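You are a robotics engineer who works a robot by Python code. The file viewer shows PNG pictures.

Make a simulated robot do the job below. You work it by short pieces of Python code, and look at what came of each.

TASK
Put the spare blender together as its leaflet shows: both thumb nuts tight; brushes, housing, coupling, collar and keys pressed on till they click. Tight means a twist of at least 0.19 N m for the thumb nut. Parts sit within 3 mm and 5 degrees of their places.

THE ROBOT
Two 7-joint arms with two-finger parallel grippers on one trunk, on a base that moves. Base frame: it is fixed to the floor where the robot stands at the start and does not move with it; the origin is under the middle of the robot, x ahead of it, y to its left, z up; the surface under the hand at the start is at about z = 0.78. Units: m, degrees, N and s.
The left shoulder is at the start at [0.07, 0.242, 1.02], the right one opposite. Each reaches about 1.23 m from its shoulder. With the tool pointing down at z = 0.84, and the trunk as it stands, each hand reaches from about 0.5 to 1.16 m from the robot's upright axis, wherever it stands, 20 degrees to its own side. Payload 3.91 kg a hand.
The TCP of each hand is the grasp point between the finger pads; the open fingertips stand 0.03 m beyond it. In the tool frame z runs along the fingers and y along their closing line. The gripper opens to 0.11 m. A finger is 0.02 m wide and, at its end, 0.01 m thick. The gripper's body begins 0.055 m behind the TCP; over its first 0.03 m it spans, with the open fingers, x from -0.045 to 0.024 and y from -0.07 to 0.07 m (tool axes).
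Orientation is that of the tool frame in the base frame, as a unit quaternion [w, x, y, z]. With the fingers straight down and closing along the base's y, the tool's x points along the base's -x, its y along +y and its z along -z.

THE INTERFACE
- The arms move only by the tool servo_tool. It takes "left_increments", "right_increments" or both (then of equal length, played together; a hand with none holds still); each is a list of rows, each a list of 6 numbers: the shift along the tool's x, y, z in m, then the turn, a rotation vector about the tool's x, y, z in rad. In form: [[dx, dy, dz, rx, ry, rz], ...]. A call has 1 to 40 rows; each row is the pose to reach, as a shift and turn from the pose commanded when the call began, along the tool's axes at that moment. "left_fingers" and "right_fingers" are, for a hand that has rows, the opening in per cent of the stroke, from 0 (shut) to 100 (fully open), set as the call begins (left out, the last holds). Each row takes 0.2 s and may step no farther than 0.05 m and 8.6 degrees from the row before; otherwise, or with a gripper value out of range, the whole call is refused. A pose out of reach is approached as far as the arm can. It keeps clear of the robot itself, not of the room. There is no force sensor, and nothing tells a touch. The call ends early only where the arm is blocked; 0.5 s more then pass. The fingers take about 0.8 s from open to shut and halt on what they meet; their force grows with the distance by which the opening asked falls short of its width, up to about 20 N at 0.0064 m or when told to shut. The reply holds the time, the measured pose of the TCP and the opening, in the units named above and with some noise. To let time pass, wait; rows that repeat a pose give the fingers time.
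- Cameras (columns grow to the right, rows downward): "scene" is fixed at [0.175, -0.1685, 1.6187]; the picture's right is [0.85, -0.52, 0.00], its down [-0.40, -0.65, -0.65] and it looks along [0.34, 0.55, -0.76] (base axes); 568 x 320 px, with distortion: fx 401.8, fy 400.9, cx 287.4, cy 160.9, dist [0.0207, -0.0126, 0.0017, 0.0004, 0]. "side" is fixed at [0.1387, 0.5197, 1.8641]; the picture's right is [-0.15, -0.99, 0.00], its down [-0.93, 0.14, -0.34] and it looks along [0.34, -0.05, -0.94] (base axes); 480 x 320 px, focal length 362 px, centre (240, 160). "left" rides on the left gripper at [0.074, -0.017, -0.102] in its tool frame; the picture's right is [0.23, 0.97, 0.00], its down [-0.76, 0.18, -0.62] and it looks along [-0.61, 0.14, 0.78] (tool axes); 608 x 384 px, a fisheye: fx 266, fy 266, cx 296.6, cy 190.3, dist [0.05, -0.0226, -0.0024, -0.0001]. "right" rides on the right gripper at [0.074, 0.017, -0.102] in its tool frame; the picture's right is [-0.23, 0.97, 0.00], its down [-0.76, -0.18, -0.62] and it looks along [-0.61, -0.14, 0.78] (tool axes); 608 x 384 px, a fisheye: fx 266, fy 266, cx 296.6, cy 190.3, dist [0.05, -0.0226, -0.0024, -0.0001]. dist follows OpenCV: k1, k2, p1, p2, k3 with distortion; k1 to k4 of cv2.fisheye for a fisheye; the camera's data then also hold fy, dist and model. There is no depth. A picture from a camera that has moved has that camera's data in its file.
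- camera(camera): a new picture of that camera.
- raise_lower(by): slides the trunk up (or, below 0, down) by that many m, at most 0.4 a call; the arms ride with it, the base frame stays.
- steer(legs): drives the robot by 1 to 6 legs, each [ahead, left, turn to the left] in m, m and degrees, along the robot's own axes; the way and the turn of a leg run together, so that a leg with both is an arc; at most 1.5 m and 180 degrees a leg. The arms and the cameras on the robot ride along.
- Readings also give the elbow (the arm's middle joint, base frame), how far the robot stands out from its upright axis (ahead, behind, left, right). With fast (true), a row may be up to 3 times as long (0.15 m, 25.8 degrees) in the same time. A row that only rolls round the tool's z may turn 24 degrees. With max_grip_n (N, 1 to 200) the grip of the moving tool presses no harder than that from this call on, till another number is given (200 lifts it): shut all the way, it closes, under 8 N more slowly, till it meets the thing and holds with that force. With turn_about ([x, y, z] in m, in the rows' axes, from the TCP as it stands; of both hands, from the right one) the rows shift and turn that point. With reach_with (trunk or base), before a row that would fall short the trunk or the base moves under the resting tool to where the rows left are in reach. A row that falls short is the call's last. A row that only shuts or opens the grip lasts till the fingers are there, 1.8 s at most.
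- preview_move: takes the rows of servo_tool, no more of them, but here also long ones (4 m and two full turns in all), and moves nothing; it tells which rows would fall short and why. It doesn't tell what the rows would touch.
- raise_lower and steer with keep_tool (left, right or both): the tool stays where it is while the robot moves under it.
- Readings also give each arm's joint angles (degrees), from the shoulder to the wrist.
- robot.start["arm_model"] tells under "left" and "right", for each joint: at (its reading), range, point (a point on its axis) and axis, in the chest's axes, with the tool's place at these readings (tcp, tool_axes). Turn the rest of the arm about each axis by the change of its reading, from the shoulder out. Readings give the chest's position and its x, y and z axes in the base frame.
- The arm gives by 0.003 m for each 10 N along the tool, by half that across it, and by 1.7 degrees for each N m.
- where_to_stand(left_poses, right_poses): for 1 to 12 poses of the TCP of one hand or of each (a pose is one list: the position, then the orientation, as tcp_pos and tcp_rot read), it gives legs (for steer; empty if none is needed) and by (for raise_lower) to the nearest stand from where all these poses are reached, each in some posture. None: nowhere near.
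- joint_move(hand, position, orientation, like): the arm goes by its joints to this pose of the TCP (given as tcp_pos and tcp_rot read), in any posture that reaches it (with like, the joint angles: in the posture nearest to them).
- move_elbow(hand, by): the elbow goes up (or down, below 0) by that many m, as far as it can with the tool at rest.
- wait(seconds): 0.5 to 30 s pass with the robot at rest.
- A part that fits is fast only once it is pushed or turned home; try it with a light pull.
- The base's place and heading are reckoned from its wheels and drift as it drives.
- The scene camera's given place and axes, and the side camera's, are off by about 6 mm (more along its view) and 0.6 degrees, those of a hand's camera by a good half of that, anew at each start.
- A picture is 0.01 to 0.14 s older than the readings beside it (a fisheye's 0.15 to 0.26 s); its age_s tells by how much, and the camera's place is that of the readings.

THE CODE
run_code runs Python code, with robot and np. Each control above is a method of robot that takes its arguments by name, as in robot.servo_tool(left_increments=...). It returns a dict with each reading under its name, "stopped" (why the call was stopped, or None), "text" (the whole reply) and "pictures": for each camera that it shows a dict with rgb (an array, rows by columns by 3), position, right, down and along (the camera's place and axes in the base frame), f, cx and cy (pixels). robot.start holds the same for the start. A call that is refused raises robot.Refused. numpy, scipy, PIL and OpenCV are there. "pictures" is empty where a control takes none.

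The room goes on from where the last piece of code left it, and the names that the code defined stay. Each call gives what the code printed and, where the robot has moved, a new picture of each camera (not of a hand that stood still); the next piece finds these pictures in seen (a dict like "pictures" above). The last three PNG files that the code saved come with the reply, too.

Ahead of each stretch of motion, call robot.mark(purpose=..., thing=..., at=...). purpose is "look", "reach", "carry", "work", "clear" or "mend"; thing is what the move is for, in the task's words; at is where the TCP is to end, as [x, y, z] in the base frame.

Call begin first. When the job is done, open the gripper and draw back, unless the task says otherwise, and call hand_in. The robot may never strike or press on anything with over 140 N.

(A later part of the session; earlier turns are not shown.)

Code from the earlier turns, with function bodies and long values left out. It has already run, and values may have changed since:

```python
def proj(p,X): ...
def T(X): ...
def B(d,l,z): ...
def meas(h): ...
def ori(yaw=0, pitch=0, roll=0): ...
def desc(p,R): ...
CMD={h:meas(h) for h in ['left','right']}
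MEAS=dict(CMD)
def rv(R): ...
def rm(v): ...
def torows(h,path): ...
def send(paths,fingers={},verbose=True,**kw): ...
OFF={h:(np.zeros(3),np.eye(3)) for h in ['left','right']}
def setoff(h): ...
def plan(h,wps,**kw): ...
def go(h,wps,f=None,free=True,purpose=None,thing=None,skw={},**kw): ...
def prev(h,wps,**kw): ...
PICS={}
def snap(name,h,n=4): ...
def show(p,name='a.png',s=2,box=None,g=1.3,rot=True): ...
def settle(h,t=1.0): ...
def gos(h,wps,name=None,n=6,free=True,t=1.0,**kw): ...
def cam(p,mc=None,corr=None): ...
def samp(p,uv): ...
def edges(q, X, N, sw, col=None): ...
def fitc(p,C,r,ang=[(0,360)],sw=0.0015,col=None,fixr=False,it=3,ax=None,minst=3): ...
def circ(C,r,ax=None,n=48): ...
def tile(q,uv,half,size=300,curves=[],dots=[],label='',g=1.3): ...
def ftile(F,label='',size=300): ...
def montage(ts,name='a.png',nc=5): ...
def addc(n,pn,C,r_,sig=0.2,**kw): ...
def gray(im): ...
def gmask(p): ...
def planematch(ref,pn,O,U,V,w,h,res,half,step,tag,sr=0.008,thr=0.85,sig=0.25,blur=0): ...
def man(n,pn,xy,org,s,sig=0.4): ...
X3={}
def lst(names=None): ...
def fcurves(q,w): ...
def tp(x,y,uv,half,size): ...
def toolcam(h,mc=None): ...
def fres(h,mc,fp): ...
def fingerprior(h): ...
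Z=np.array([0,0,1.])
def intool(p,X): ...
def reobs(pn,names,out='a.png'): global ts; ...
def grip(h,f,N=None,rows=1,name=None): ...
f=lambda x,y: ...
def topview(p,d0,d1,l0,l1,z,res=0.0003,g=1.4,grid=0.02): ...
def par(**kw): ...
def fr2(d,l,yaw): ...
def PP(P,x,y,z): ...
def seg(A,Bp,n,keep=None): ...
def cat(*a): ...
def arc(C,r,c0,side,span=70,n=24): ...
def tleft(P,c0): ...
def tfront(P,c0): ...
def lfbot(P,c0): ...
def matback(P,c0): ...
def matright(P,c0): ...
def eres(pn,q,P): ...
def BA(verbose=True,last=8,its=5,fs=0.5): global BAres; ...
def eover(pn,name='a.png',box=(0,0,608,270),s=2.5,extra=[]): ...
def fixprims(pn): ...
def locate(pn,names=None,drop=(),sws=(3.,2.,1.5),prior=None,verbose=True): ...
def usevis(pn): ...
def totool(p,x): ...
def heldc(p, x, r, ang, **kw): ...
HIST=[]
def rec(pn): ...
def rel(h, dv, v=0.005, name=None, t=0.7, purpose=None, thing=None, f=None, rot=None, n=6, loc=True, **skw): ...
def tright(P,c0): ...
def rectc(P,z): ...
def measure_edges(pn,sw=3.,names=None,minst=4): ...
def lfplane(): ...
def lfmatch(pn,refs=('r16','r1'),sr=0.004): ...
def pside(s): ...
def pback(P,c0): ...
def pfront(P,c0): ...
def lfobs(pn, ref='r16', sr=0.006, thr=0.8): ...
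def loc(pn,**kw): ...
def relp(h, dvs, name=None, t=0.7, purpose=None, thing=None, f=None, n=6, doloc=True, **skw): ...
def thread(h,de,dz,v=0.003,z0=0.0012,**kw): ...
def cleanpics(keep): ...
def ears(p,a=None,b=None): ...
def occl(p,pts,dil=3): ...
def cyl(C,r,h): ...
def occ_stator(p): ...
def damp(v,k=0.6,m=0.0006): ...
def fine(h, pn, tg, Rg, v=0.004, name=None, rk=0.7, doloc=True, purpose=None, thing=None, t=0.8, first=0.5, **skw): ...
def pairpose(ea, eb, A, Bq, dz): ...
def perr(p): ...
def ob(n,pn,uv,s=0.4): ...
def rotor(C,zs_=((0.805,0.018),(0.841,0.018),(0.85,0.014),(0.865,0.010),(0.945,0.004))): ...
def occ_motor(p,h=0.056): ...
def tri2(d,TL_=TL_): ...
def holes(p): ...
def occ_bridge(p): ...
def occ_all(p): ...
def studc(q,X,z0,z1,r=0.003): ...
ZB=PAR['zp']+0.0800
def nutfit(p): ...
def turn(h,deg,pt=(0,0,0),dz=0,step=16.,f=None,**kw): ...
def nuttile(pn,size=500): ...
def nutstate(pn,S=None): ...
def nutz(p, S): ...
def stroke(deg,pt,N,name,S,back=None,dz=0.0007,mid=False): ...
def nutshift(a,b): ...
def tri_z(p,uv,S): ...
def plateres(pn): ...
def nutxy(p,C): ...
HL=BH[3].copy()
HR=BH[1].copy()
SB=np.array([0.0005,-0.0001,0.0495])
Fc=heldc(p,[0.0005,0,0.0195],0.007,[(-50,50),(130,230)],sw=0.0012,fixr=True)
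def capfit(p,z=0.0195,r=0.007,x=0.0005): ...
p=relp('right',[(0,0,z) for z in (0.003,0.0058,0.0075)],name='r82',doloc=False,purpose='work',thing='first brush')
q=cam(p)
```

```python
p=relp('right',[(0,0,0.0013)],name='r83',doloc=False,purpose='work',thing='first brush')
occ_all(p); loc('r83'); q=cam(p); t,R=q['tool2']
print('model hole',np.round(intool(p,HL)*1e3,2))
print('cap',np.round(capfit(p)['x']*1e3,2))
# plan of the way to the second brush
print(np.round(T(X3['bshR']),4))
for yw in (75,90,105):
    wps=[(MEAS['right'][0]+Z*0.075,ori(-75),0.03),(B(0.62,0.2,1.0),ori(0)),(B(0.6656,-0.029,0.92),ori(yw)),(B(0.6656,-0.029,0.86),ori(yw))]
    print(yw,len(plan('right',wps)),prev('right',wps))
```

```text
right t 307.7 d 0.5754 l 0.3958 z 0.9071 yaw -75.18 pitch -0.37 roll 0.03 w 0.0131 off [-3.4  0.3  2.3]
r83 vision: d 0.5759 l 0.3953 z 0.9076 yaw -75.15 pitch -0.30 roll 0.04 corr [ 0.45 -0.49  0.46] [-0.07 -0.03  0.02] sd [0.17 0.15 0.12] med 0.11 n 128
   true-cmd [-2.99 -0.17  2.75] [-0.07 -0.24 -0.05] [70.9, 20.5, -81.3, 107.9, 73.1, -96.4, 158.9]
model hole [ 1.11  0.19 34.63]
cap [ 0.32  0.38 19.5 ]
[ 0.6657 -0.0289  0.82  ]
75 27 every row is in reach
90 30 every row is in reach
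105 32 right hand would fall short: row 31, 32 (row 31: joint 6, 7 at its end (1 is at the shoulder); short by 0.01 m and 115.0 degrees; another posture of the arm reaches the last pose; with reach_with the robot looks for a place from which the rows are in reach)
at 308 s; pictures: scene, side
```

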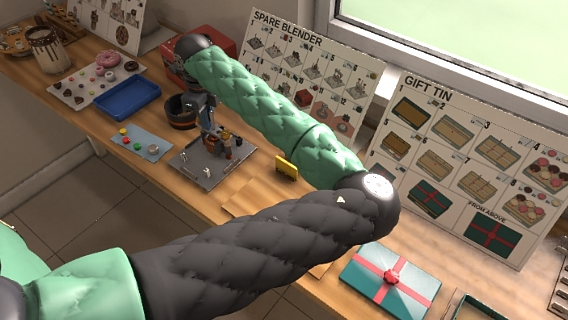

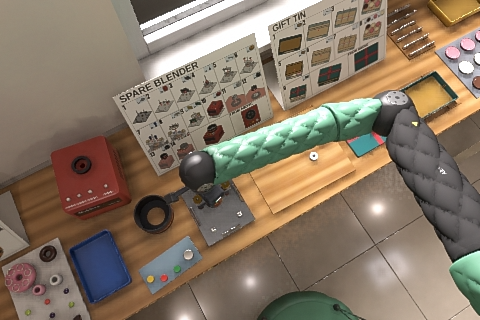

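```python
pv=None
for pn,c,tr,tl,qq in HIST:
    dc=np.zeros(3) if pv is None else T(c[0]-pv); pv=c[0]
    print(pn.ljust(6),desc(*tr)[:40],'step',np.round(dc*1e3,1),'off',np.round(T(tr[0]-c[0])*1e3,2))
```

```text
r8     d 0.5722 l 0.4222 z 0.9254 yaw -20.24 pi step [0. 0. 0.] off [-2.99  1.4   1.43]
r9     d 0.5735 l 0.4232 z 0.9224 yaw -19.76 pi step [ 1.6  1.4 -3.4] off [-3.29  1.09  1.8 ]
r10    d 0.5741 l 0.4238 z 0.9105 yaw -19.78 pi step [  0.   0. -13.] off [-2.68  1.63  2.98]
r11    d 0.5740 l 0.4236 z 0.8368 yaw -19.75 pi step [ -0.   -0.3 -73.5] off [-2.77  1.75  2.73]
r13    d 0.4935 l 0.0146 z 0.8348 yaw 89.65 pit step [ -80.6 -407.9   -1.3] off [-2.63  0.7   2.04]
r14    d 0.4966 l 0.0534 z 0.8215 yaw 90.06 pit step [  2.2  39.3 -13. ] off [-1.77  0.09  1.77]
r16    d 0.5742 l 0.3363 z 0.9439 yaw 90.10 pit step [ 79.5 280.7 122.5] off [-3.75  2.29  1.66]
r17    d 0.5764 l 0.3343 z 0.9249 yaw 90.15 pit step [  1.1  -1.2 -19.8] off [-2.69  1.52  2.47]
r18    d 0.5747 l 0.3354 z 0.9098 yaw 90.13 pit step [ -0.9   0.7 -15. ] off [-3.49  1.92  2.37]
r19    d 0.5754 l 0.3354 z 0.8373 yaw 90.17 pit step [  0.4  -0.3 -72.8] off [-3.13  2.2   2.61]
r21    d 0.5093 l 0.1287 z 0.8703 yaw 68.71 pit step [ -66.5 -205.7   33.4] off [-2.71  1.27  2.24]
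r22    d 0.5101 l 0.1266 z 0.8377 yaw 68.80 pit step [  0.8  -0.9 -32.4] off [-2.76 -0.01  2.06]
r24    d 0.5739 l 0.3772 z 0.9512 yaw 89.84 pit step [ 65.4 249.  112.8] off [-4.39  1.64  2.75]
r25    d 0.5749 l 0.3767 z 0.9404 yaw 90.42 pit step [  0.8  -0.  -10.2] off [-4.14  1.1   2.15]
r26    d 0.5757 l 0.3768 z 0.9269 yaw 90.40 pit step [  0.2   0.2 -13. ] off [-3.55  0.98  1.65]
r27    d 0.5752 l 0.3762 z 0.8596 yaw 90.21 pit step [ -0.1   0.2 -67.8] off [-3.98  0.19  2.11]
r29    d 0.6677 l 0.0898 z 0.9456 yaw 89.83 pit step [  92.5 -288.3   85.6] off [-3.95  2.1   2.63]
r29    d 0.6677 l 0.0894 z 0.9458 yaw 89.79 pit step [0. 0. 0.] off [-3.99  1.68  2.78]
r30    d 0.6694 l 0.0892 z 0.9012 yaw 89.89 pit step [  0.6  -0.4 -43.8] off [-2.87  1.92  1.97]
r32    d 0.5748 l 0.3777 z 0.9704 yaw 89.90 pit step [-93.3 290.4  70.6] off [-4.2  -0.02  0.65]
r33    d 0.5754 l 0.3806 z 0.9482 yaw 89.93 pit step [  0.4   1.  -24.2] off [-4.04  1.84  2.68]
r34    d 0.5772 l 0.3793 z 0.9250 yaw 89.94 pit step [  0.1  -0.9 -23.5] off [-2.33  1.46  2.96]
r35    d 0.5767 l 0.3789 z 0.9067 yaw 89.94 pit step [ -0.8  -0.1 -18. ] off [-2.08  1.24  2.7 ]
r36    d 0.5756 l 0.3786 z 0.9047 yaw 89.94 pit step [-0.5 -0.  -5.5] off [-2.67  0.89  6.21]
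r37    d 0.5751 l 0.3782 z 0.9039 yaw 89.95 pit step [0. 0. 4.] off [-3.15  0.5   1.36]
r38    d 0.5855 l 0.1779 z 0.8779 yaw 97.64 pit step [  10.4 -201.5  -29. ] off [-3.19  1.62  4.32]
r39    d 0.5866 l 0.1781 z 0.8376 yaw 97.58 pit step [  0.3  -0.3 -38.4] off [-2.4   2.13  2.42]
r41    d 0.5749 l 0.3767 z 0.9705 yaw 90.35 pit step [-10.2 201.8 133.9] off [-3.94 -1.11  1.44]
r42    d 0.5757 l 0.3800 z 0.9658 yaw 89.90 pit step [ 0.4  1.9 -5.5] off [-3.53  0.27  2.3 ]
r43    d 0.5754 l 0.3808 z 0.9519 yaw 89.87 pit step [ -0.1  -0.7 -13. ] off [-3.72  1.81  1.39]
r44    d 0.5760 l 0.3785 z 0.9414 yaw 89.90 pit step [ -0.   -1.3 -11.3] off [-3.13  0.83  2.19]
r45    d 0.5755 l 0.3790 z 0.9319 yaw 89.90 pit step [ -0.4   0.6 -10. ] off [-3.17  0.69  2.76]
r46    d 0.5756 l 0.3789 z 0.8938 yaw 89.92 pit step [ -0.2   0.2 -39. ] off [-2.93  0.38  3.61]
r47    d 0.5755 l 0.3793 z 0.8933 yaw 89.91 pit step [0.  0.  1.5] off [-3.    0.84  1.58]
r48    d 0.4878 l 0.2148 z 0.8409 yaw 169.67 pi step [ -86.8 -164.5  -52. ] off [-3.86  0.8   1.18]
r49    d 0.4877 l 0.2153 z 0.8199 yaw 170.11 pi step [  0.4   0.5 -21.5] off [-4.37  0.79  1.75]
r51    d 0.5755 l 0.4205 z 0.9350 yaw -115.37 p step [ 86.  205.3 114.3] off [-2.61  0.66  2.53]
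r52    d 0.5761 l 0.4202 z 0.9230 yaw -114.90 p step [  0.1   0.4 -11.5] off [-2.07 -0.05  2.07]
r53    d 0.5754 l 0.4213 z 0.9175 yaw -114.90 p step [ 0.2  1.1 -6.5] off [-2.97 -0.04  3.06]
r54    d 0.5761 l 0.4221 z 0.9128 yaw -114.88 p step [-0.   0.2 -4. ] off [-2.26  0.54  2.38]
r55    d 0.5765 l 0.4216 z 0.9103 yaw -114.91 p step [ 0.  0. -5.] off [-1.88  0.05  4.85]
r56    d 0.5755 l 0.4225 z 0.9096 yaw 90.15 pit step [0.3 1.3 0. ] off [-3.14 -0.38  4.11]
r57    d 0.5762 l 0.4217 z 0.9092 yaw -77.86 pi step [ 0.1 -1.3 -0. ] off [-2.54  0.16  3.73]
r58a   d 0.5764 l 0.4221 z 0.9086 yaw -114.69 p step [-0.4  0.   0. ] off [-1.94  0.5   3.15]
r58b   d 0.5763 l 0.4219 z 0.9078 yaw -77.95 pi step [ 0.4 -0.  -0. ] off [-2.48  0.39  2.29]
r59b   d 0.5761 l 0.4221 z 0.9068 yaw -78.13 pi step [-0.   0.  -0.7] off [-2.68  0.6   2.02]
r60b   d 0.5762 l 0.4218 z 0.9061 yaw -78.39 pi step [-0.   0.  -0.7] off [-2.58  0.29  2.07]
r61b   d 0.5763 l 0.4222 z 0.9055 yaw -78.01 pi step [-0.   0.  -0.3] off [-2.44  0.62  1.74]
r62a   d 0.5755 l 0.4242 z 0.9060 yaw 90.31 pit step [-0.1  0.8  0. ] off [-3.15  1.85  2.2 ]
r62b   d 0.5758 l 0.4232 z 0.9057 yaw 70.59 pit step [ 0.1 -0.  -1.5] off [-3.08  0.84  3.39]
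r62c   d 0.5769 l 0.4235 z 0.9051 yaw 20.58 pit step [ 0.2 -0.2 -0. ] off [-2.14  1.46  2.81]
r62d   d 0.5769 l 0.4214 z 0.9045 yaw -30.12 pi step [-0.  -0.3 -0. ] off [-2.14 -0.31  2.28]
r63    d 0.5117 l -0.0314 z 0.8427 yaw 110.28 p step [ -63.8 -454.5  -64.2] off [-3.58  1.32  4.65]
r63    d 0.5122 l -0.0302 z 0.8421 yaw 110.15 p step [0. 0. 0.] off [-3.03  2.47  4.04]
r64    d 0.5133 l -0.0326 z 0.8190 yaw 110.15 p step [  0.3  -1.4 -22. ] off [-2.27  1.47  2.97]
r66    d 0.5755 l 0.3351 z 0.9341 yaw -110.26 p step [ 63.2 368.3 115.2] off [-3.29  0.86  2.91]
r67    d 0.5765 l 0.3346 z 0.9218 yaw -110.23 p step [  0.6  -0.1 -12.2] off [-2.83  0.48  2.76]
r68    d 0.5766 l 0.3347 z 0.9095 yaw -110.21 p step [  0.    0.2 -14.5] off [-2.75  0.5   4.99]
r69    d 0.5762 l 0.3352 z 0.9081 yaw -78.04 pi step [-0.3  0.   0. ] off [-2.89  0.98  3.55]
r70b   d 0.5763 l 0.3347 z 0.9066 yaw -78.30 pi step [-0.   0.  -0.3] off [-2.76  0.45  2.35]
r71b   d 0.5763 l 0.3344 z 0.9063 yaw -77.85 pi step [-0.   0.  -0.3] off [-2.73  0.16  2.42]
r72b   d 0.5761 l 0.3353 z 0.9061 yaw -78.06 pi step [-0.   0.  -0.3] off [-2.9   1.    2.44]
r73a   d 0.5757 l 0.3350 z 0.9049 yaw 87.20 pit step [ 0.  -0.4 -0.8] off [-3.42  1.16  2.1 ]
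r73b   d 0.5765 l 0.3337 z 0.9054 yaw -77.56 pi step [-0.   0.4  0. ] off [-2.55 -0.57  2.55]
r74    d 0.6670 l 0.0134 z 0.8598 yaw -75.32 pi step [  90.8 -321.5  -45.9] off [-2.83  0.66  2.85]
r75    d 0.6672 l 0.0133 z 0.8394 yaw -75.17 pi step [ -0.1   0.2 -20.3] off [-2.56  0.33  2.83]
r78    d 0.5761 l 0.3971 z 0.9358 yaw -75.17 pi step [-91.  382.6  95.8] off [-2.64  1.46  3.43]
r79    d 0.5759 l 0.3954 z 0.9238 yaw -75.14 pi step [  0.   -0.5 -11.4] off [-2.86  0.33  2.73]
r80    d 0.5760 l 0.3964 z 0.9108 yaw -75.14 pi step [  0.1   0.4 -13. ] off [-2.8   0.92  2.74]
r81    d 0.5763 l 0.3963 z 0.9051 yaw -75.14 pi step [  0.   0. -12.] off [-2.58  0.76  9.04]
r82    d 0.5762 l 0.3962 z 0.9051 yaw -75.14 pi step [0.  0.  7.5] off [-2.66  0.7   1.61]
r83    d 0.5759 l 0.3953 z 0.9076 yaw -75.15 pi step [0.  0.  1.3] off [-2.99 -0.17  2.75]
at 308 s; pictures: none, as the robot has not moved
```

```python
p=relp('right',[(0,0,z) for z in (0.003,0.009,0.015,0.0185)],name='r84',doloc=False,purpose='mend',thing='first brush')
occ_all(p); loc('r84'); q=cam(p); t,R=q['tool2']
print('model hole',np.round(intool(p,HL)*1e3,2))
print('cap',np.round(capfit(p)['x']*1e3,2))
stub=circ(totool(p,SB),0.0052,(R[:,0],R[:,1]))
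montage([tile(q,proj(q,HL),22,600,[stub,circ(HL,0.006)],g=1.8),tile(q,proj(q,HL),22,600,g=1.8)],'a.png')
```

```text
right t 309.4 d 0.5746 l 0.3962 z 0.9261 yaw -75.09 pitch -0.26 roll -0.01 w 0.0131 off [-4.2  0.7  2.8]
r84 vision: d 0.5757 l 0.3958 z 0.9257 yaw -75.13 pitch -0.20 roll -0.01 corr [ 1.1  -0.31 -0.38] [-0.06 -0.01 -0.04] sd [0.2  0.18 0.14] med 0.11 n 131
   true-cmd [-3.11  0.35  2.37] [-0.18 -0.22 -0.03] [71.7, 20.3, -80.4, 108.2, 74.3, -97.6, 159.3]
model hole [ 0.59  0.2  52.75]
cap [ 0.25  0.52 19.5 ]
at 309 s; pictures: scene, right, side, a.png
```

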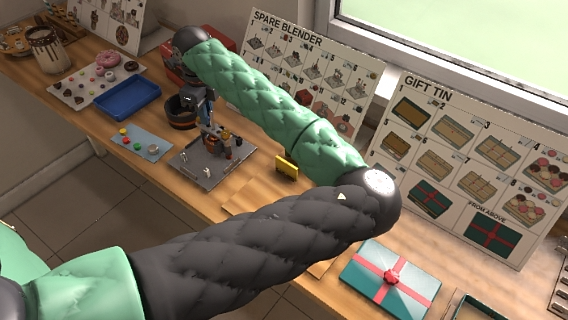

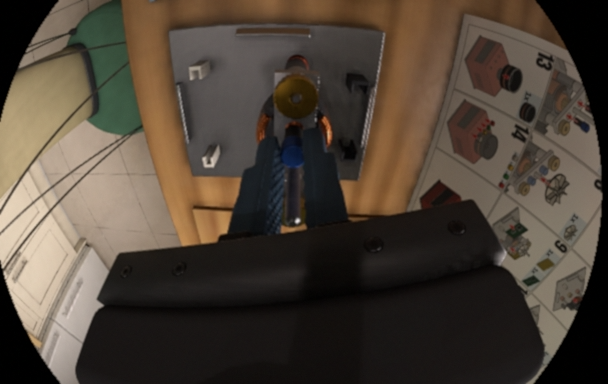

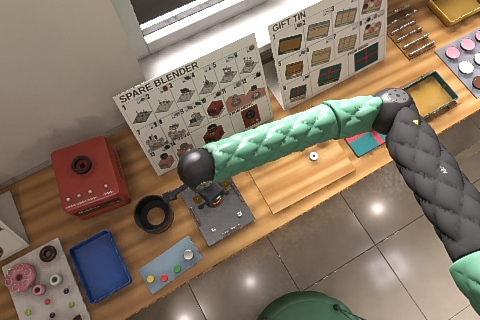

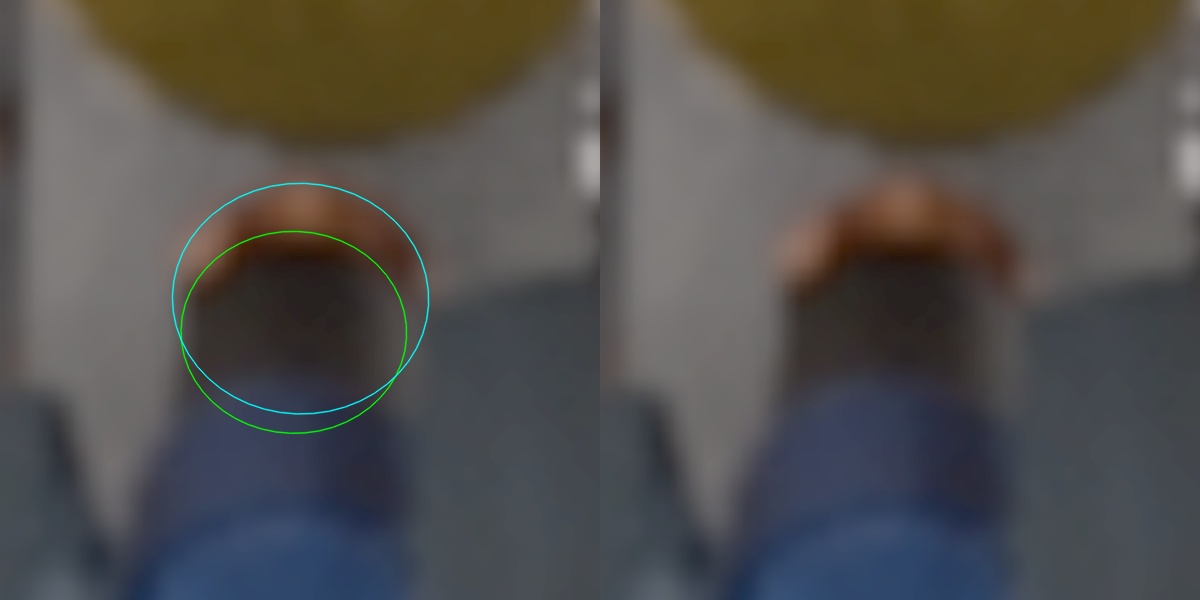

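```python
zs=(0.002,0.005,0.009,0.014,0.018,0.021,0.0235,0.026,0.028,0.030)
p=relp('right',[(0.0001,0.0003,-z) for z in zs],name='r85',doloc=False,purpose='work',thing='first brush')
occ_all(p); loc('r85'); q=cam(p); t,R=q['tool2']
print('model hole',np.round(intool(p,HL)*1e3,2))
print('cap',np.round(capfit(p)['x']*1e3,2))
montage([tile(cam(PICS['r81']),proj(q,totool(p,[0,0,0.03])),35,600,g=1.8),tile(q,proj(q,totool(p,[0,0,0.03])),35,600,g=1.8)],'a.png')
```

```text
right t 312.5 d 0.5763 l 0.3965 z 0.9045 yaw -75.04 pitch -0.27 roll 0.09 w 0.0131 off [-2.7  0.7 11.2]
r85 vision: d 0.5764 l 0.3963 z 0.9042 yaw -75.09 pitch -0.28 roll -0.00 corr [ 0.09 -0.23 -0.36] [-0.01  0.09 -0.04] sd [0.16 0.15 0.12] med 0.09 n 127
   true-cmd [-2.58  0.52 10.84] [-0.1  -0.21  0.02] [70.7, 20.3, -81.6, 107.3, 73.0, -96.0, 158.5]
model hole [ 0.33 -0.53 31.22]
cap [-0.26  0.14 19.5 ]
at 312 s; pictures: scene, right, side, a.png
```

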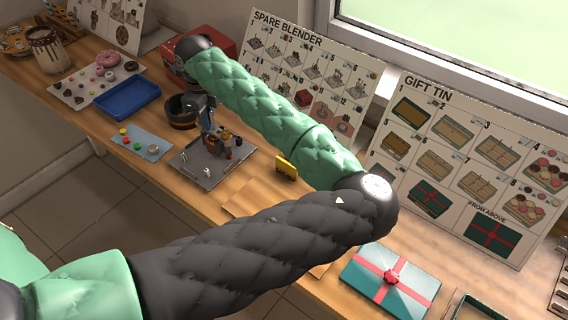

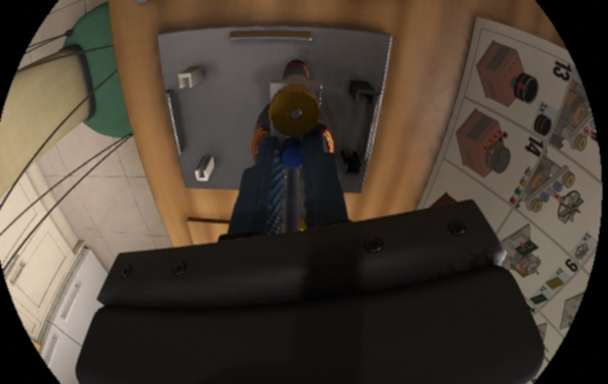

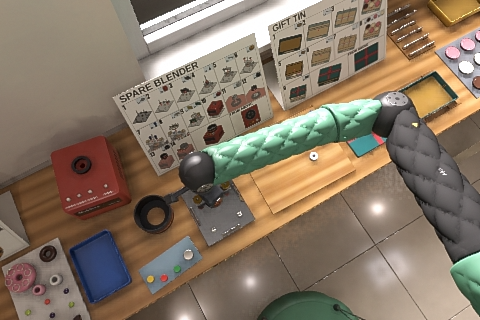

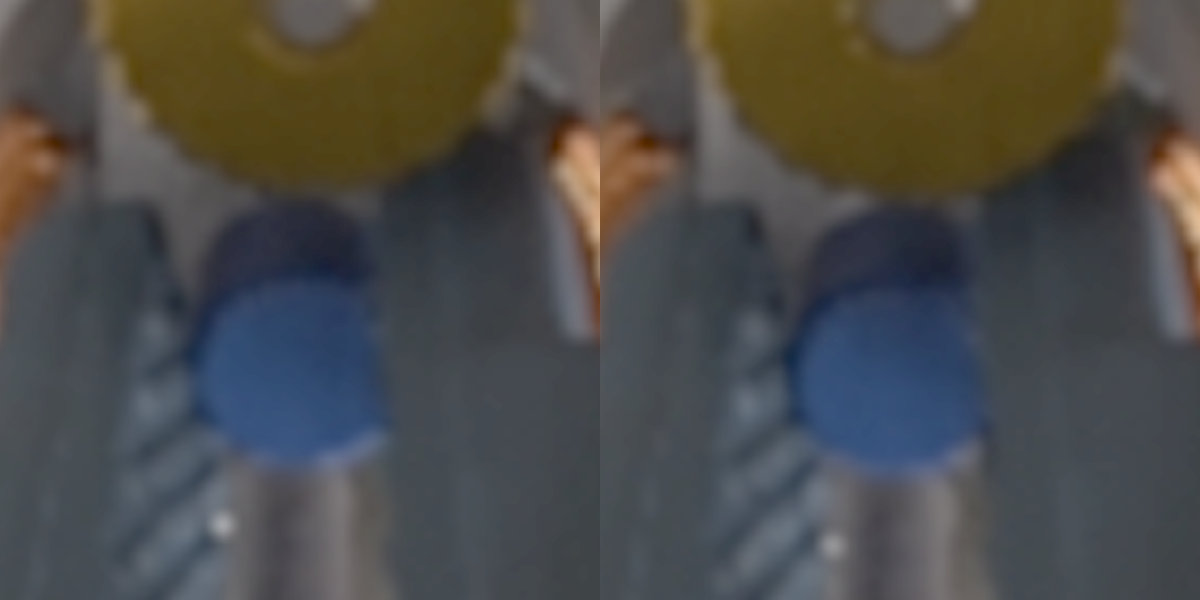

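```python
p=relp('right',[(0,0,z) for z in (0.004,0.008,0.0097,0.0107)],name='r86',doloc=False,purpose='work',thing='first brush')
occ_all(p); loc('r86'); q=cam(p); t,R=q['tool2']
print('model hole',np.round(intool(p,HL)*1e3,2))
print('cap',np.round(capfit(p)['x']*1e3,2))
montage([tile(cam(PICS['r85']),proj(q,totool(p,[0,0,0.03])),35,600,g=1.8),tile(q,proj(q,totool(p,[0,0,0.03])),35,600,g=1.8)],'a.png')
```

```text
right t 314.0 d 0.5762 l 0.3961 z 0.9042 yaw -75.11 pitch -0.28 roll -0.05 w 0.0131 off [-2.7  0.3  0.1]
r86 vision: d 0.5764 l 0.3962 z 0.9042 yaw -75.13 pitch -0.24 roll -0.06 corr [0.16 0.17 0.06] [-0.04 -0.   -0.02] sd [0.17 0.16 0.13] med 0.11 n 125
   true-cmd [-2.57  0.45  0.19] [-0.15 -0.16 -0.02] [70.8, 20.3, -81.5, 107.6, 73.0, -96.3, 158.9]
model hole [ 0.41 -0.49 31.26]
cap [-0.29  0.14 19.5 ]
at 314 s; pictures: scene, side, a.png
```

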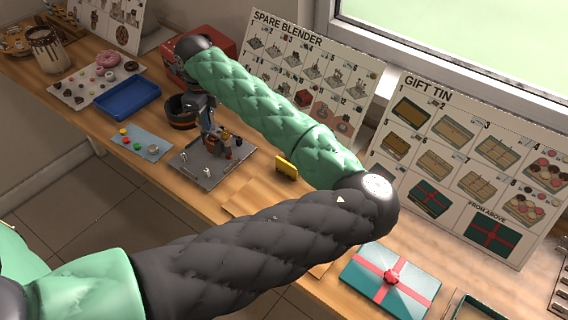

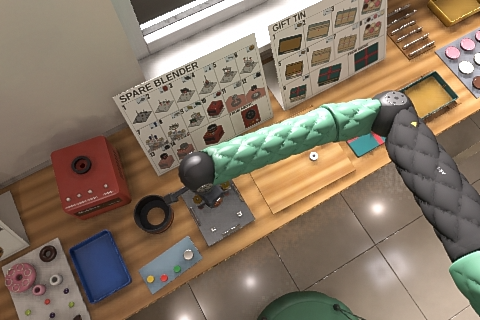

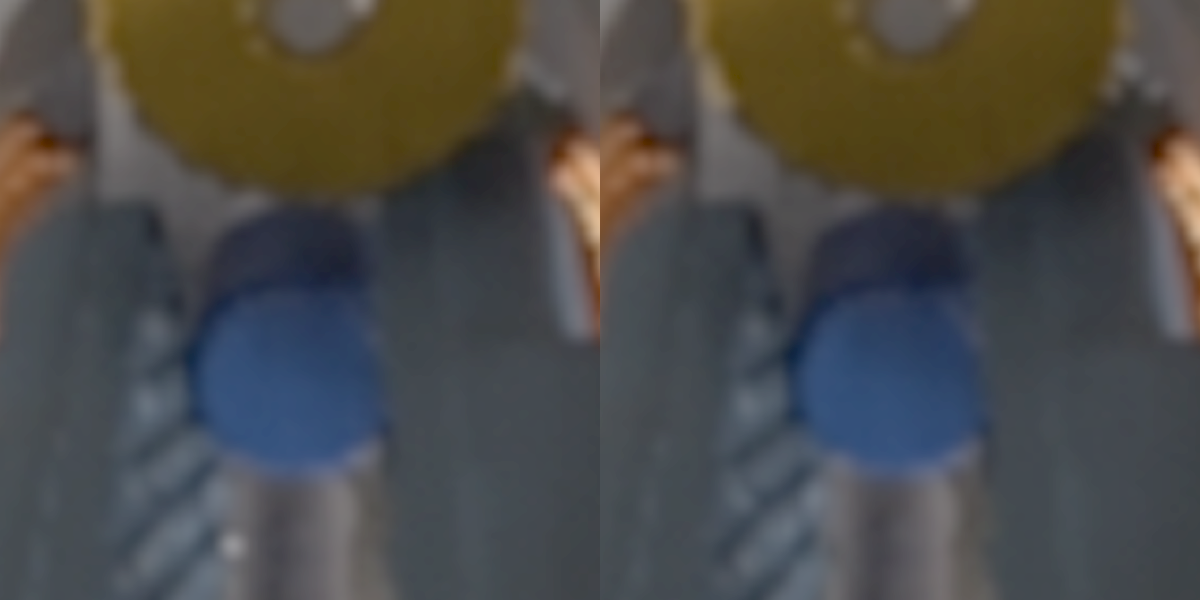

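```python
p=relp('right',[(0,0,0.0012)],name='r87',doloc=False,purpose='work',thing='first brush')
occ_all(p); loc('r87'); q=cam(p); t,R=q['tool2']
print('model hole',np.round(intool(p,HL)*1e3,2))
print('cap',np.round(capfit(p)['x']*1e3,2))
```

```text
right t 315.4 d 0.5754 l 0.3965 z 0.9081 yaw -75.11 pitch -0.23 roll -0.04 w 0.0131 off [-3.6  0.7  2.9]
r87 vision: d 0.5765 l 0.3967 z 0.9078 yaw -75.15 pitch -0.22 roll -0.01 corr [ 1.12  0.13 -0.28] [-0.   -0.03 -0.04] sd [0.17 0.15 0.12] med 0.11 n 127
   true-cmd [-2.43  0.87  2.62] [-0.16 -0.21 -0.04] [70.9, 20.3, -81.3, 107.7, 73.2, -96.4, 158.9]
model hole [ 0.04 -0.76 34.89]
cap [-0.18  0.65 19.5 ]
at 315 s; pictures: scene, right, side
```

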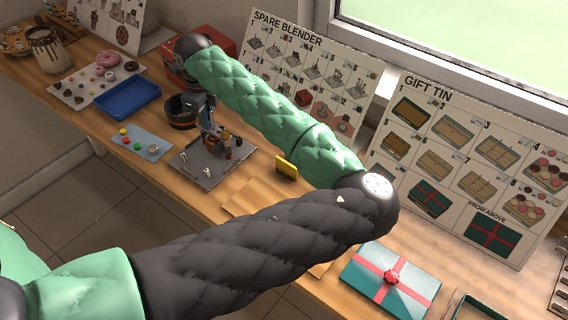

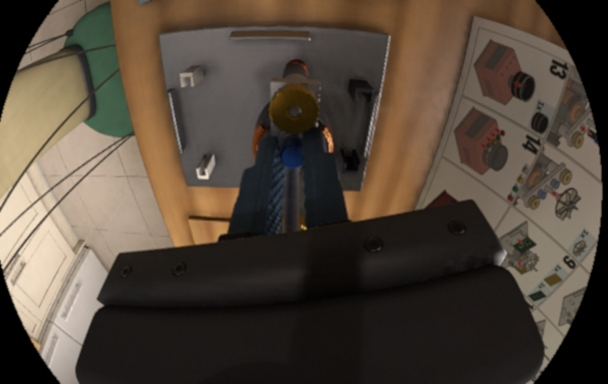

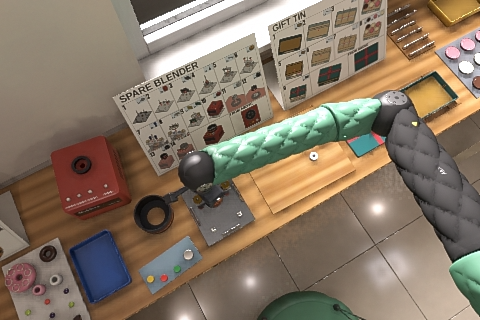

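```python
p=relp('right',[(0,-0.0002,z) for z in (0.003,0.009,0.014,0.017)],name='r88',doloc=False,purpose='mend',thing='first brush')
occ_all(p); loc('r88'); q=cam(p); t,R=q['tool2']
print('model hole',np.round(intool(p,HL)*1e3,2))
print('cap',np.round(capfit(p)['x']*1e3,2))
stub=circ(totool(p,SB-[0,0,0.001]),0.0052,(R[:,0],R[:,1]))
montage([tile(q,proj(q,HL),22,600,[stub,circ(HL,0.006)],g=1.8),tile(q,proj(q,HL),22,600,g=1.8)],'a.png')
```

```text
right t 317.1 d 0.5767 l 0.3966 z 0.9239 yaw -75.21 pitch -0.34 roll 0.01 w 0.0131 off [-2.2  1.   1.6]
r88 vision: d 0.5765 l 0.3959 z 0.9249 yaw -75.16 pitch -0.22 roll -0.02 corr [-0.21 -0.69  1.05] [-0.12  0.    0.05] sd [0.2  0.18 0.14] med 0.13 n 126
   true-cmd [-2.41  0.32  2.69] [-0.16 -0.2  -0.06] [71.7, 20.3, -80.4, 108.1, 74.3, -97.5, 159.2]
model hole [ 0.7  -0.58 51.97]
cap [-0.33  0.39 19.5 ]
at 317 s; pictures: scene, right, side, a.png
```

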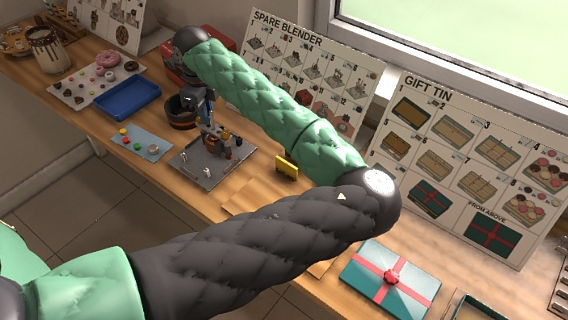

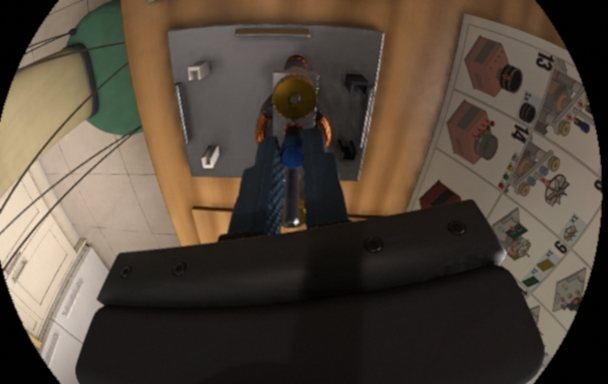

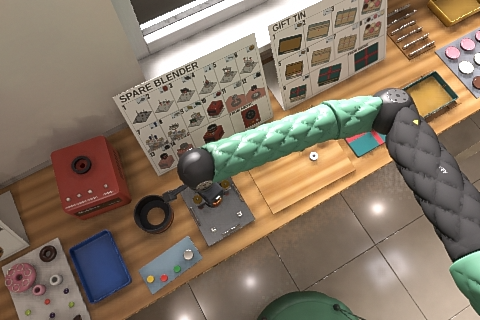

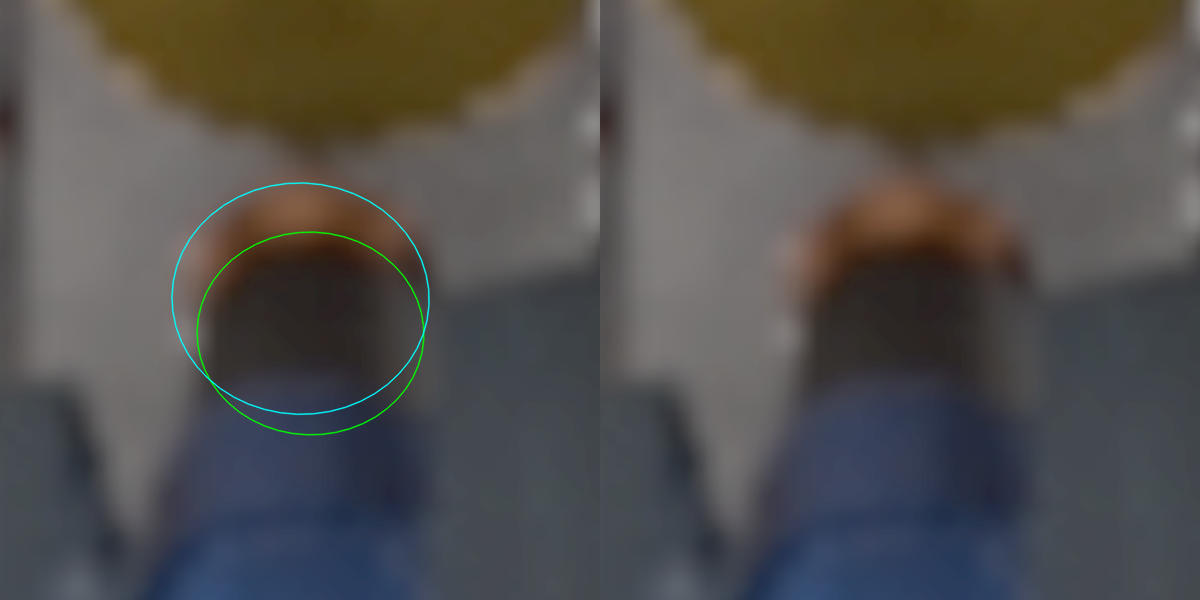

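```python
zs=(0.002,0.005,0.010,0.015,0.019,0.022,0.0245,0.0265,0.0275)
p=relp('right',[(-0.0003,0.0002,-z) for z in zs],name='r89',doloc=False,purpose='work',thing='first brush',t=0.5)
occ_all(p); loc('r89'); print('model hole',np.round(intool(p,HL)*1e3,2),'cap',np.round(capfit(p)['x']*1e3,2))
offz=(cam(p)['tool2'][0]-CMD['right'][0])[2]
if abs(intool(p,HL)[2]-0.0312)<0.0008:
    up=offz-0.0013
    p=relp('right',[(0,0,z) for z in (up*0.45,up*0.85,up)],name='r90',doloc=False,purpose='work',thing='first brush')
    occ_all(p); loc('r90'); print('model hole',np.round(intool(p,HL)*1e3,2),'cap',np.round(capfit(p)['x']*1e3,2))
```

```text
right t 319.6 d 0.5753 l 0.3963 z 0.9038 yaw -75.16 pitch -0.23 roll 0.10 w 0.0131 off [-3.3  0.5  9.1]
r89 vision: d 0.5762 l 0.3964 z 0.9041 yaw -75.14 pitch -0.19 roll 0.11 corr [0.9  0.09 0.36] [-0.03 -0.02  0.02] sd [0.17 0.15 0.12] med 0.13 n 125
   true-cmd [-2.41  0.56  9.41] [-0.16 -0.34 -0.03] [70.8, 20.3, -81.7, 107.5, 72.9, -96.0, 158.8]
model hole [ 0.3  -0.48 31.19] cap [-0.26  0.2  19.5 ]
right t 321.0 d 0.5760 l 0.3960 z 0.9045 yaw -75.14 pitch -0.24 roll -0.09 w 0.0131 off [-2.6  0.2  1.7]
r90 vision: d 0.5764 l 0.3963 z 0.9042 yaw -75.16 pitch -0.22 roll -0.07 corr [ 0.39  0.3  -0.29] [-0.02 -0.02 -0.02] sd [0.17 0.15 0.12] med 0.11 n 125
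   true-cmd [-2.22  0.52  1.4 ] [-0.17 -0.15 -0.05] [70.8, 20.3, -81.6, 107.6, 73.0, -96.1, 158.9]
model hole [ 0.36 -0.55 31.28] cap [-0.26  0.15 19.5 ]
at 321 s; pictures: scene, right, side
```

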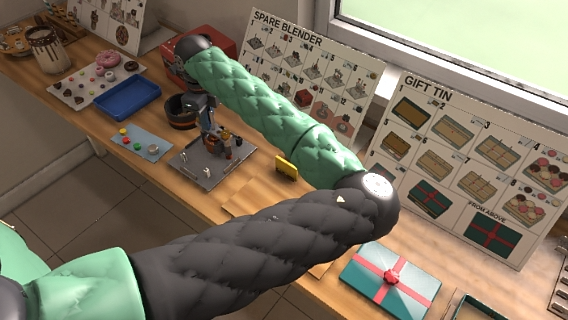

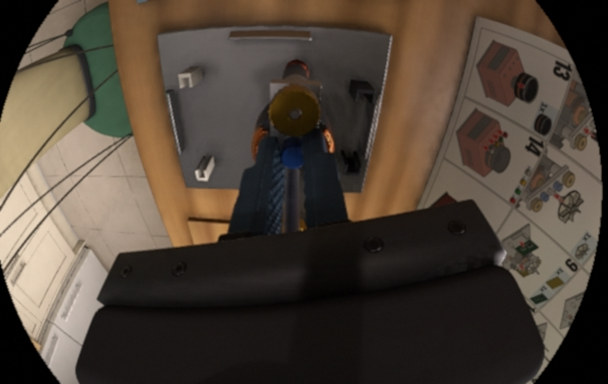

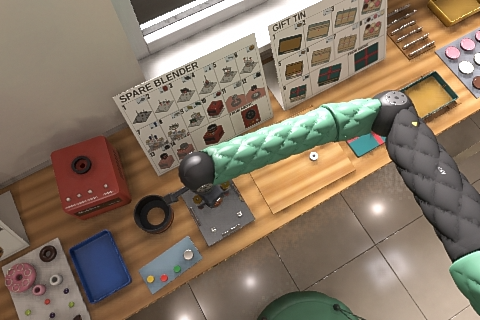

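```python
robot.mark(purpose='clear',thing='first brush',at=[round(float(x),4) for x in MEAS['right'][0]])
grip('right',27)
OFF['right']=(B(-0.003,0.0013,0.0026),OFF['right'][1])
p0=cam(PICS['r90'])['tool2'][0]; br=T(X3['bshR'])
wps=[(p0+Z*0.03,ori(-75),0.015),(p0+Z*0.078,ori(-75),0.03),(B(0.60,0.25,0.99),ori(-5)),(B(0.655,0.0,0.93),ori(78)),(B(br[0],br[1],0.885),ori(90),0.025),(B(br[0],br[1],0.852),ori(90),0.014)]
tx=prev('right',wps,w=8.0); print(tx,len(plan('right',wps,w=8.0)))
if 'every row' in tx:
    p=gos('right',wps,'r91',purpose='reach',thing='second brush',w=8.0)
    p['prims']=['tF']; loc('r91'); x=intool(p,X3['bshR']); print(np.round(x*1e3,1))
    F=heldc(p,x,0.007,[(0,360)]); print(np.round(F['x']*1e3,2),F['r'],F['rms'],F['n']); montage([ftile(F,'cap',400),tile(cam(p),F['uv'],70,400)],'a.png')
```

```text
right t 322.3 w 0.0302 d 0.5759 l 0.3971 z 0.9055 yaw -75.16 pitch -0.16 roll -0.06
every row is in reach 29
right t 329.7 d 0.6664 l -0.0296 z 0.8527 yaw 89.99 pitch 0.09 roll 0.11 w 0.0302 | err mm [ 0.7  -0.68  0.69] deg [ 0.09  0.11 -0.01] off [-2.3  0.6  3.3] q [ 73  56 -86 104  78 -82 -43]
r91 vision: d 0.6661 l -0.0296 z 0.8531 yaw 89.97 pitch 0.07 roll 0.16 corr [-0.3   0.01  0.38] [-0.02  0.05 -0.02] sd [0.53 0.59 0.46] med 0.11 n 15
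   true-cmd [-2.6   0.63  3.66] [-0.1  -0.12 -0.06] [73.0, 56.2, -86.2, 104.3, 78.2, -82.2, -42.6]
[-0.6  0.3 33.1]
[-0.17  0.82 33.09] 0.006886696592826139 0.15403360586766857 90
at 330 s; pictures: scene, right, side, a.png
```

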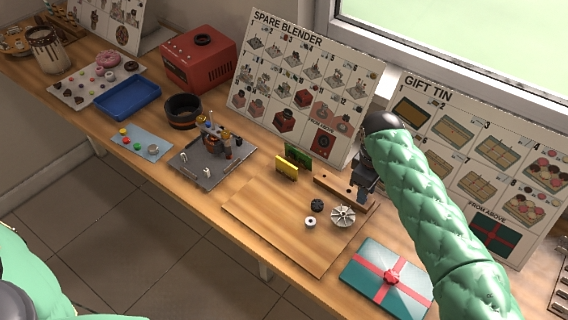

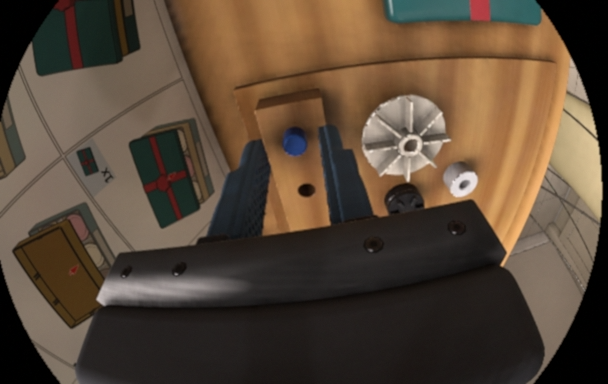

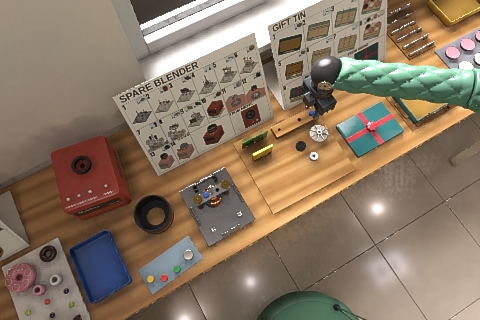

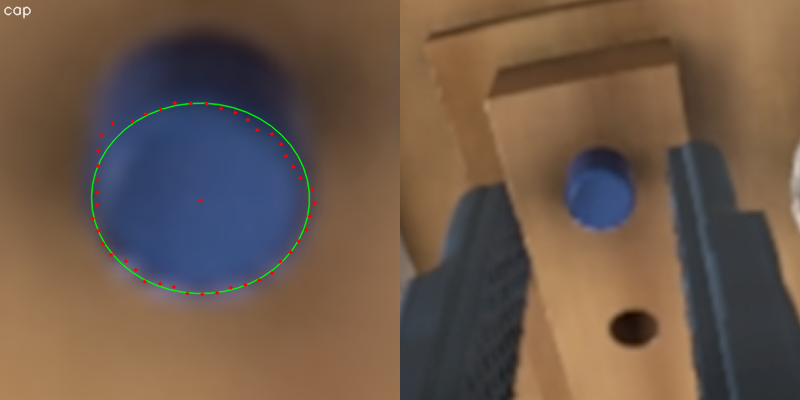

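```python
t,R=cam(PICS['r91'])['tool2']
p=fine('right','r91',t+R@np.array([-0.0002,0.0006,0.0331-0.0197]),ori(90),v=0.006,name='r92',purpose='reach',thing='second brush',t=0.6)
p['prims']=['tF']; loc('r92'); x=intool(p,X3['bshR']); print(np.round(x*1e3,1))
F=heldc(p,x,0.007,[(0,360)]); print(np.round(F['x']*1e3,2),F['r'],F['rms'],F['n']); ZC=x[2]
if np.abs(F['x'][:2]).max()<0.0016 and F['rms']<0.3:
    grip('right',0,200)
    p=relp('right',[(0,0,0.003),(0,0,0.009),(0,0,0.017),(0,0,0.027),(0,0,0.038),(0,0,0.046)],name='r93',doloc=False,purpose='carry',thing='second brush',t=0.5)
    ts=[]; Fc=capfit(p,ZC); print('cap',np.round(Fc['x']*1e3,2)); ts.append(ftile(Fc,'cap'))
    F=heldc(p,[0.0005,0,ZC+0.03],0.0052,[(-90,90)],sw=0.002); print('stub',np.round(F['x']*1e3,2),F['r'],F['rms'],F['n']); ts.append(ftile(F,'st'))
    q=cam(p); ts.append(tile(q,proj(q,totool(p,[0,0,0.035])),35,300,g=1.8)); montage(ts,'a.png')
```

```text
right t 331.5 w 0.0302
r92 vision: d 0.6668 l -0.0301 z 0.8408 yaw 90.11 pitch 0.02 roll 0.16 corr [-0.06  0.    0.08] [0.01 0.01 0.01] sd [0.53 0.59 0.45] med 0.13 n 16
   true-cmd [-1.48  0.    4.75] [-0.1  -0.01  0.05] [72.1, 55.9, -86.4, 103.8, 77.5, -81.4, -42.7]
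[-1.2  1.1 20.8]
[-0.39  1.01 20.78] 0.0068693690115817635 0.12701548842183755 90
right t 332.8 w 0.0132 d 0.6669 l -0.0300 z 0.8406 yaw 90.10 pitch -0.05 roll 0.23
right t 335.0 d 0.6659 l -0.0295 z 0.8852 yaw 90.03 pitch -0.05 roll 0.24 w 0.0132 off [-2.4  0.6  3.2]
cap [-0.37  0.59 20.78]
stub [-0.87 -0.16 50.78] 0.005431617227556552 0.05931233293021438 40
at 335 s; pictures: scene, right, side, a.png
```

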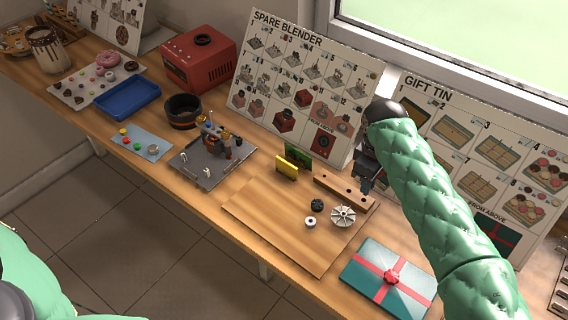

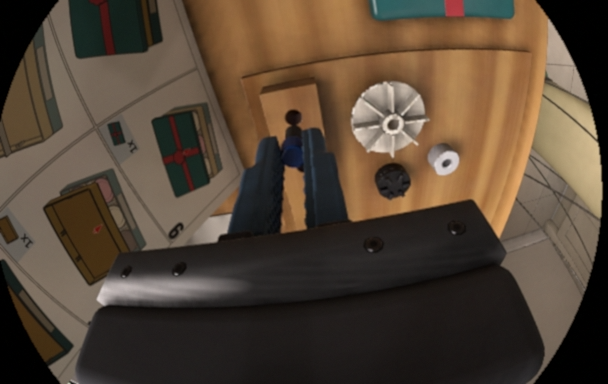

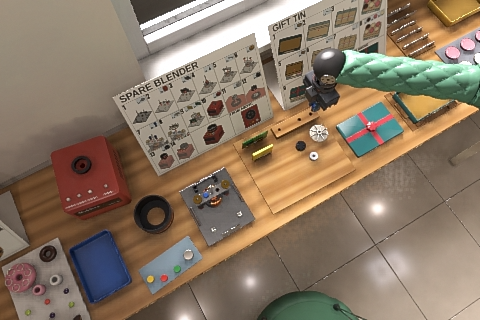

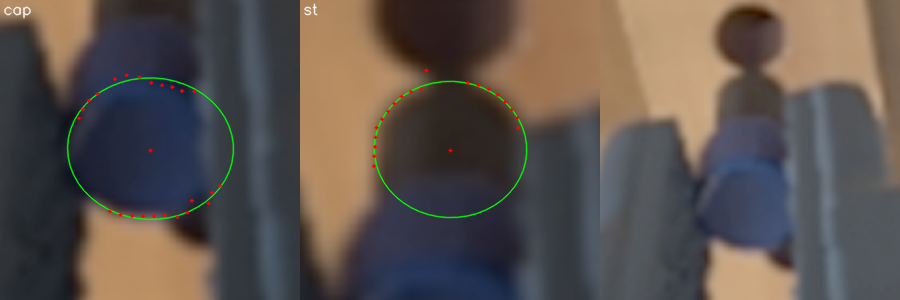

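```python
SB=np.array([-0.0005,0.0,0.0507]); Rg=ori(90); hr=T(HR)
OFF['right']=(B(-0.0032,0.0013,0.0023),OFF['right'][1])
c=T(HR-Rg@np.r_[SB[:2],0])
wps=[(B(0.645,0.05,0.95),Rg),(B(0.585,0.27,0.965),Rg),(B(c[0],c[1]-0.002,0.958),Rg,0.02),(B(c[0],c[1]-0.0003,ZB+SB[2]+0.009),Rg,0.012)]
tx=prev('right',wps); print(tx)
def occ_b(p):
    occ_all(p)
if 'every row' in tx:
    p=gos('right',wps,'r94',purpose='carry',thing='second brush',t=0.8)
    occ_all(p); loc('r94'); q=cam(p); t,R=q['tool2']
    xh=intool(p,HR); print('model hole',np.round(xh*1e3,2))
    F=heldc(p,xh,0.006,[(-90,90)],sw=0.0012,fixr=True); print('hole',np.round(F['x']*1e3,2),F['r'],F['rms'],F['n'],np.round(T(F['C']),4))
    stub=circ(totool(p,SB),0.0052,(R[:,0],R[:,1]))
    montage([ftile(F,'hole',500),tile(q,F['uv'],22,500,[stub],g=1.8),tile(q,F['uv'],22,500,g=1.8)],'a.png')
```

```text
every row is in reach
right t 339.4 d 0.5760 l 0.3607 z 0.9319 yaw 90.06 pitch 0.09 roll -0.06 w 0.0132 | err mm [ 0.4   0.84 -0.93] deg [ 0.09 -0.06  0.06] off [-2.8  2.1  1.4] q [ 77  25 -86 111  78 -92  -6]
r94 vision: d 0.5742 l 0.3600 z 0.9324 yaw 90.06 pitch -0.02 roll -0.06 corr [-1.79 -0.65  0.46] [-0.11  0.    0.  ] sd [0.17 0.18 0.13] med 0.09 n 169
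   true-cmd [-4.6   1.49  1.83] [-0.1  -0.23  0.01] [77.4, 24.7, -85.9, 110.9, 78.5, -92.5, -5.7]
model hole [-0.62 -1.34 59.43]
hole [-0.81 -1.4  59.43] 0.006 0.27165580409605533 45 [0.5757 0.3608 0.873 ]
at 339 s; pictures: scene, right, side, a.png
```

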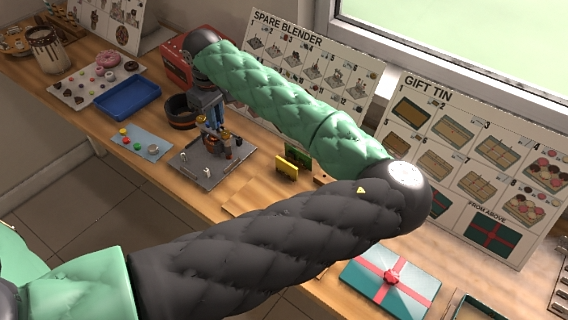

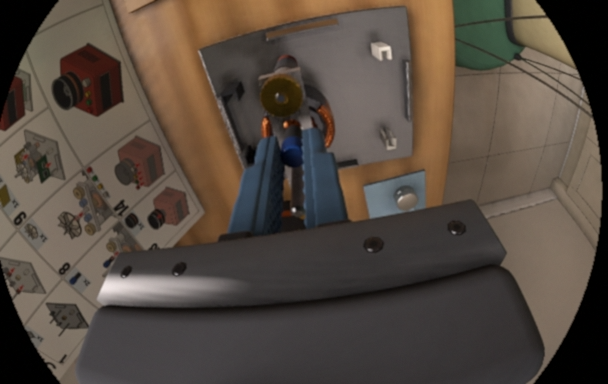

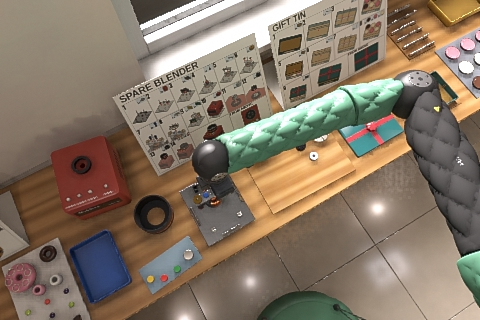

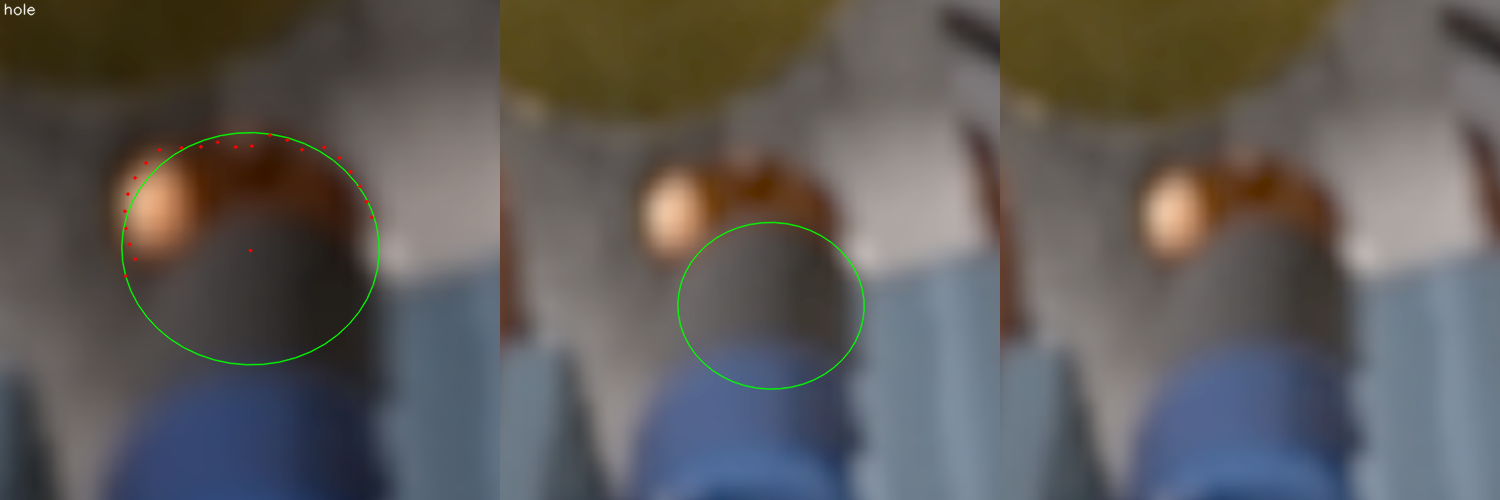

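```python
hx=np.array([-0.0007,-0.0014,0.05943]); t,R=cam(PICS['r94'])['tool2']
tg=t+R@(hx-SB)+Z*0.002
p=fine('right','r94',tg,R,v=0.004,name='r95',purpose='carry',thing='second brush',t=0.7)
occ_all(p); loc('r95'); q=cam(p); t,R=q['tool2']
xh=intool(p,HR); print('model hole',np.round(xh*1e3,2))
stub=circ(totool(p,SB),0.0052,(R[:,0],R[:,1]))
montage([tile(q,proj(q,HR),22,600,[stub,circ(HR,0.006)],g=1.8),tile(q,proj(q,HR),22,600,g=1.8)],'a.png')
```

```text
right t 341.3 w 0.0132
r95 vision: d 0.5766 l 0.3593 z 0.9260 yaw 90.05 pitch -0.01 roll -0.07 corr [-1.22 -0.91  0.3 ] [-0.09 -0.05  0.06] sd [0.17 0.17 0.12] med 0.09 n 166
   true-cmd [-3.09  0.63  2.18] [-0.09 -0.24  0.01] [77.1, 24.7, -86.2, 110.5, 78.0, -92.2, -6.1]
model hole [-1.36  1.02 53.05]
at 341 s; pictures: scene, right, side, a.png
```

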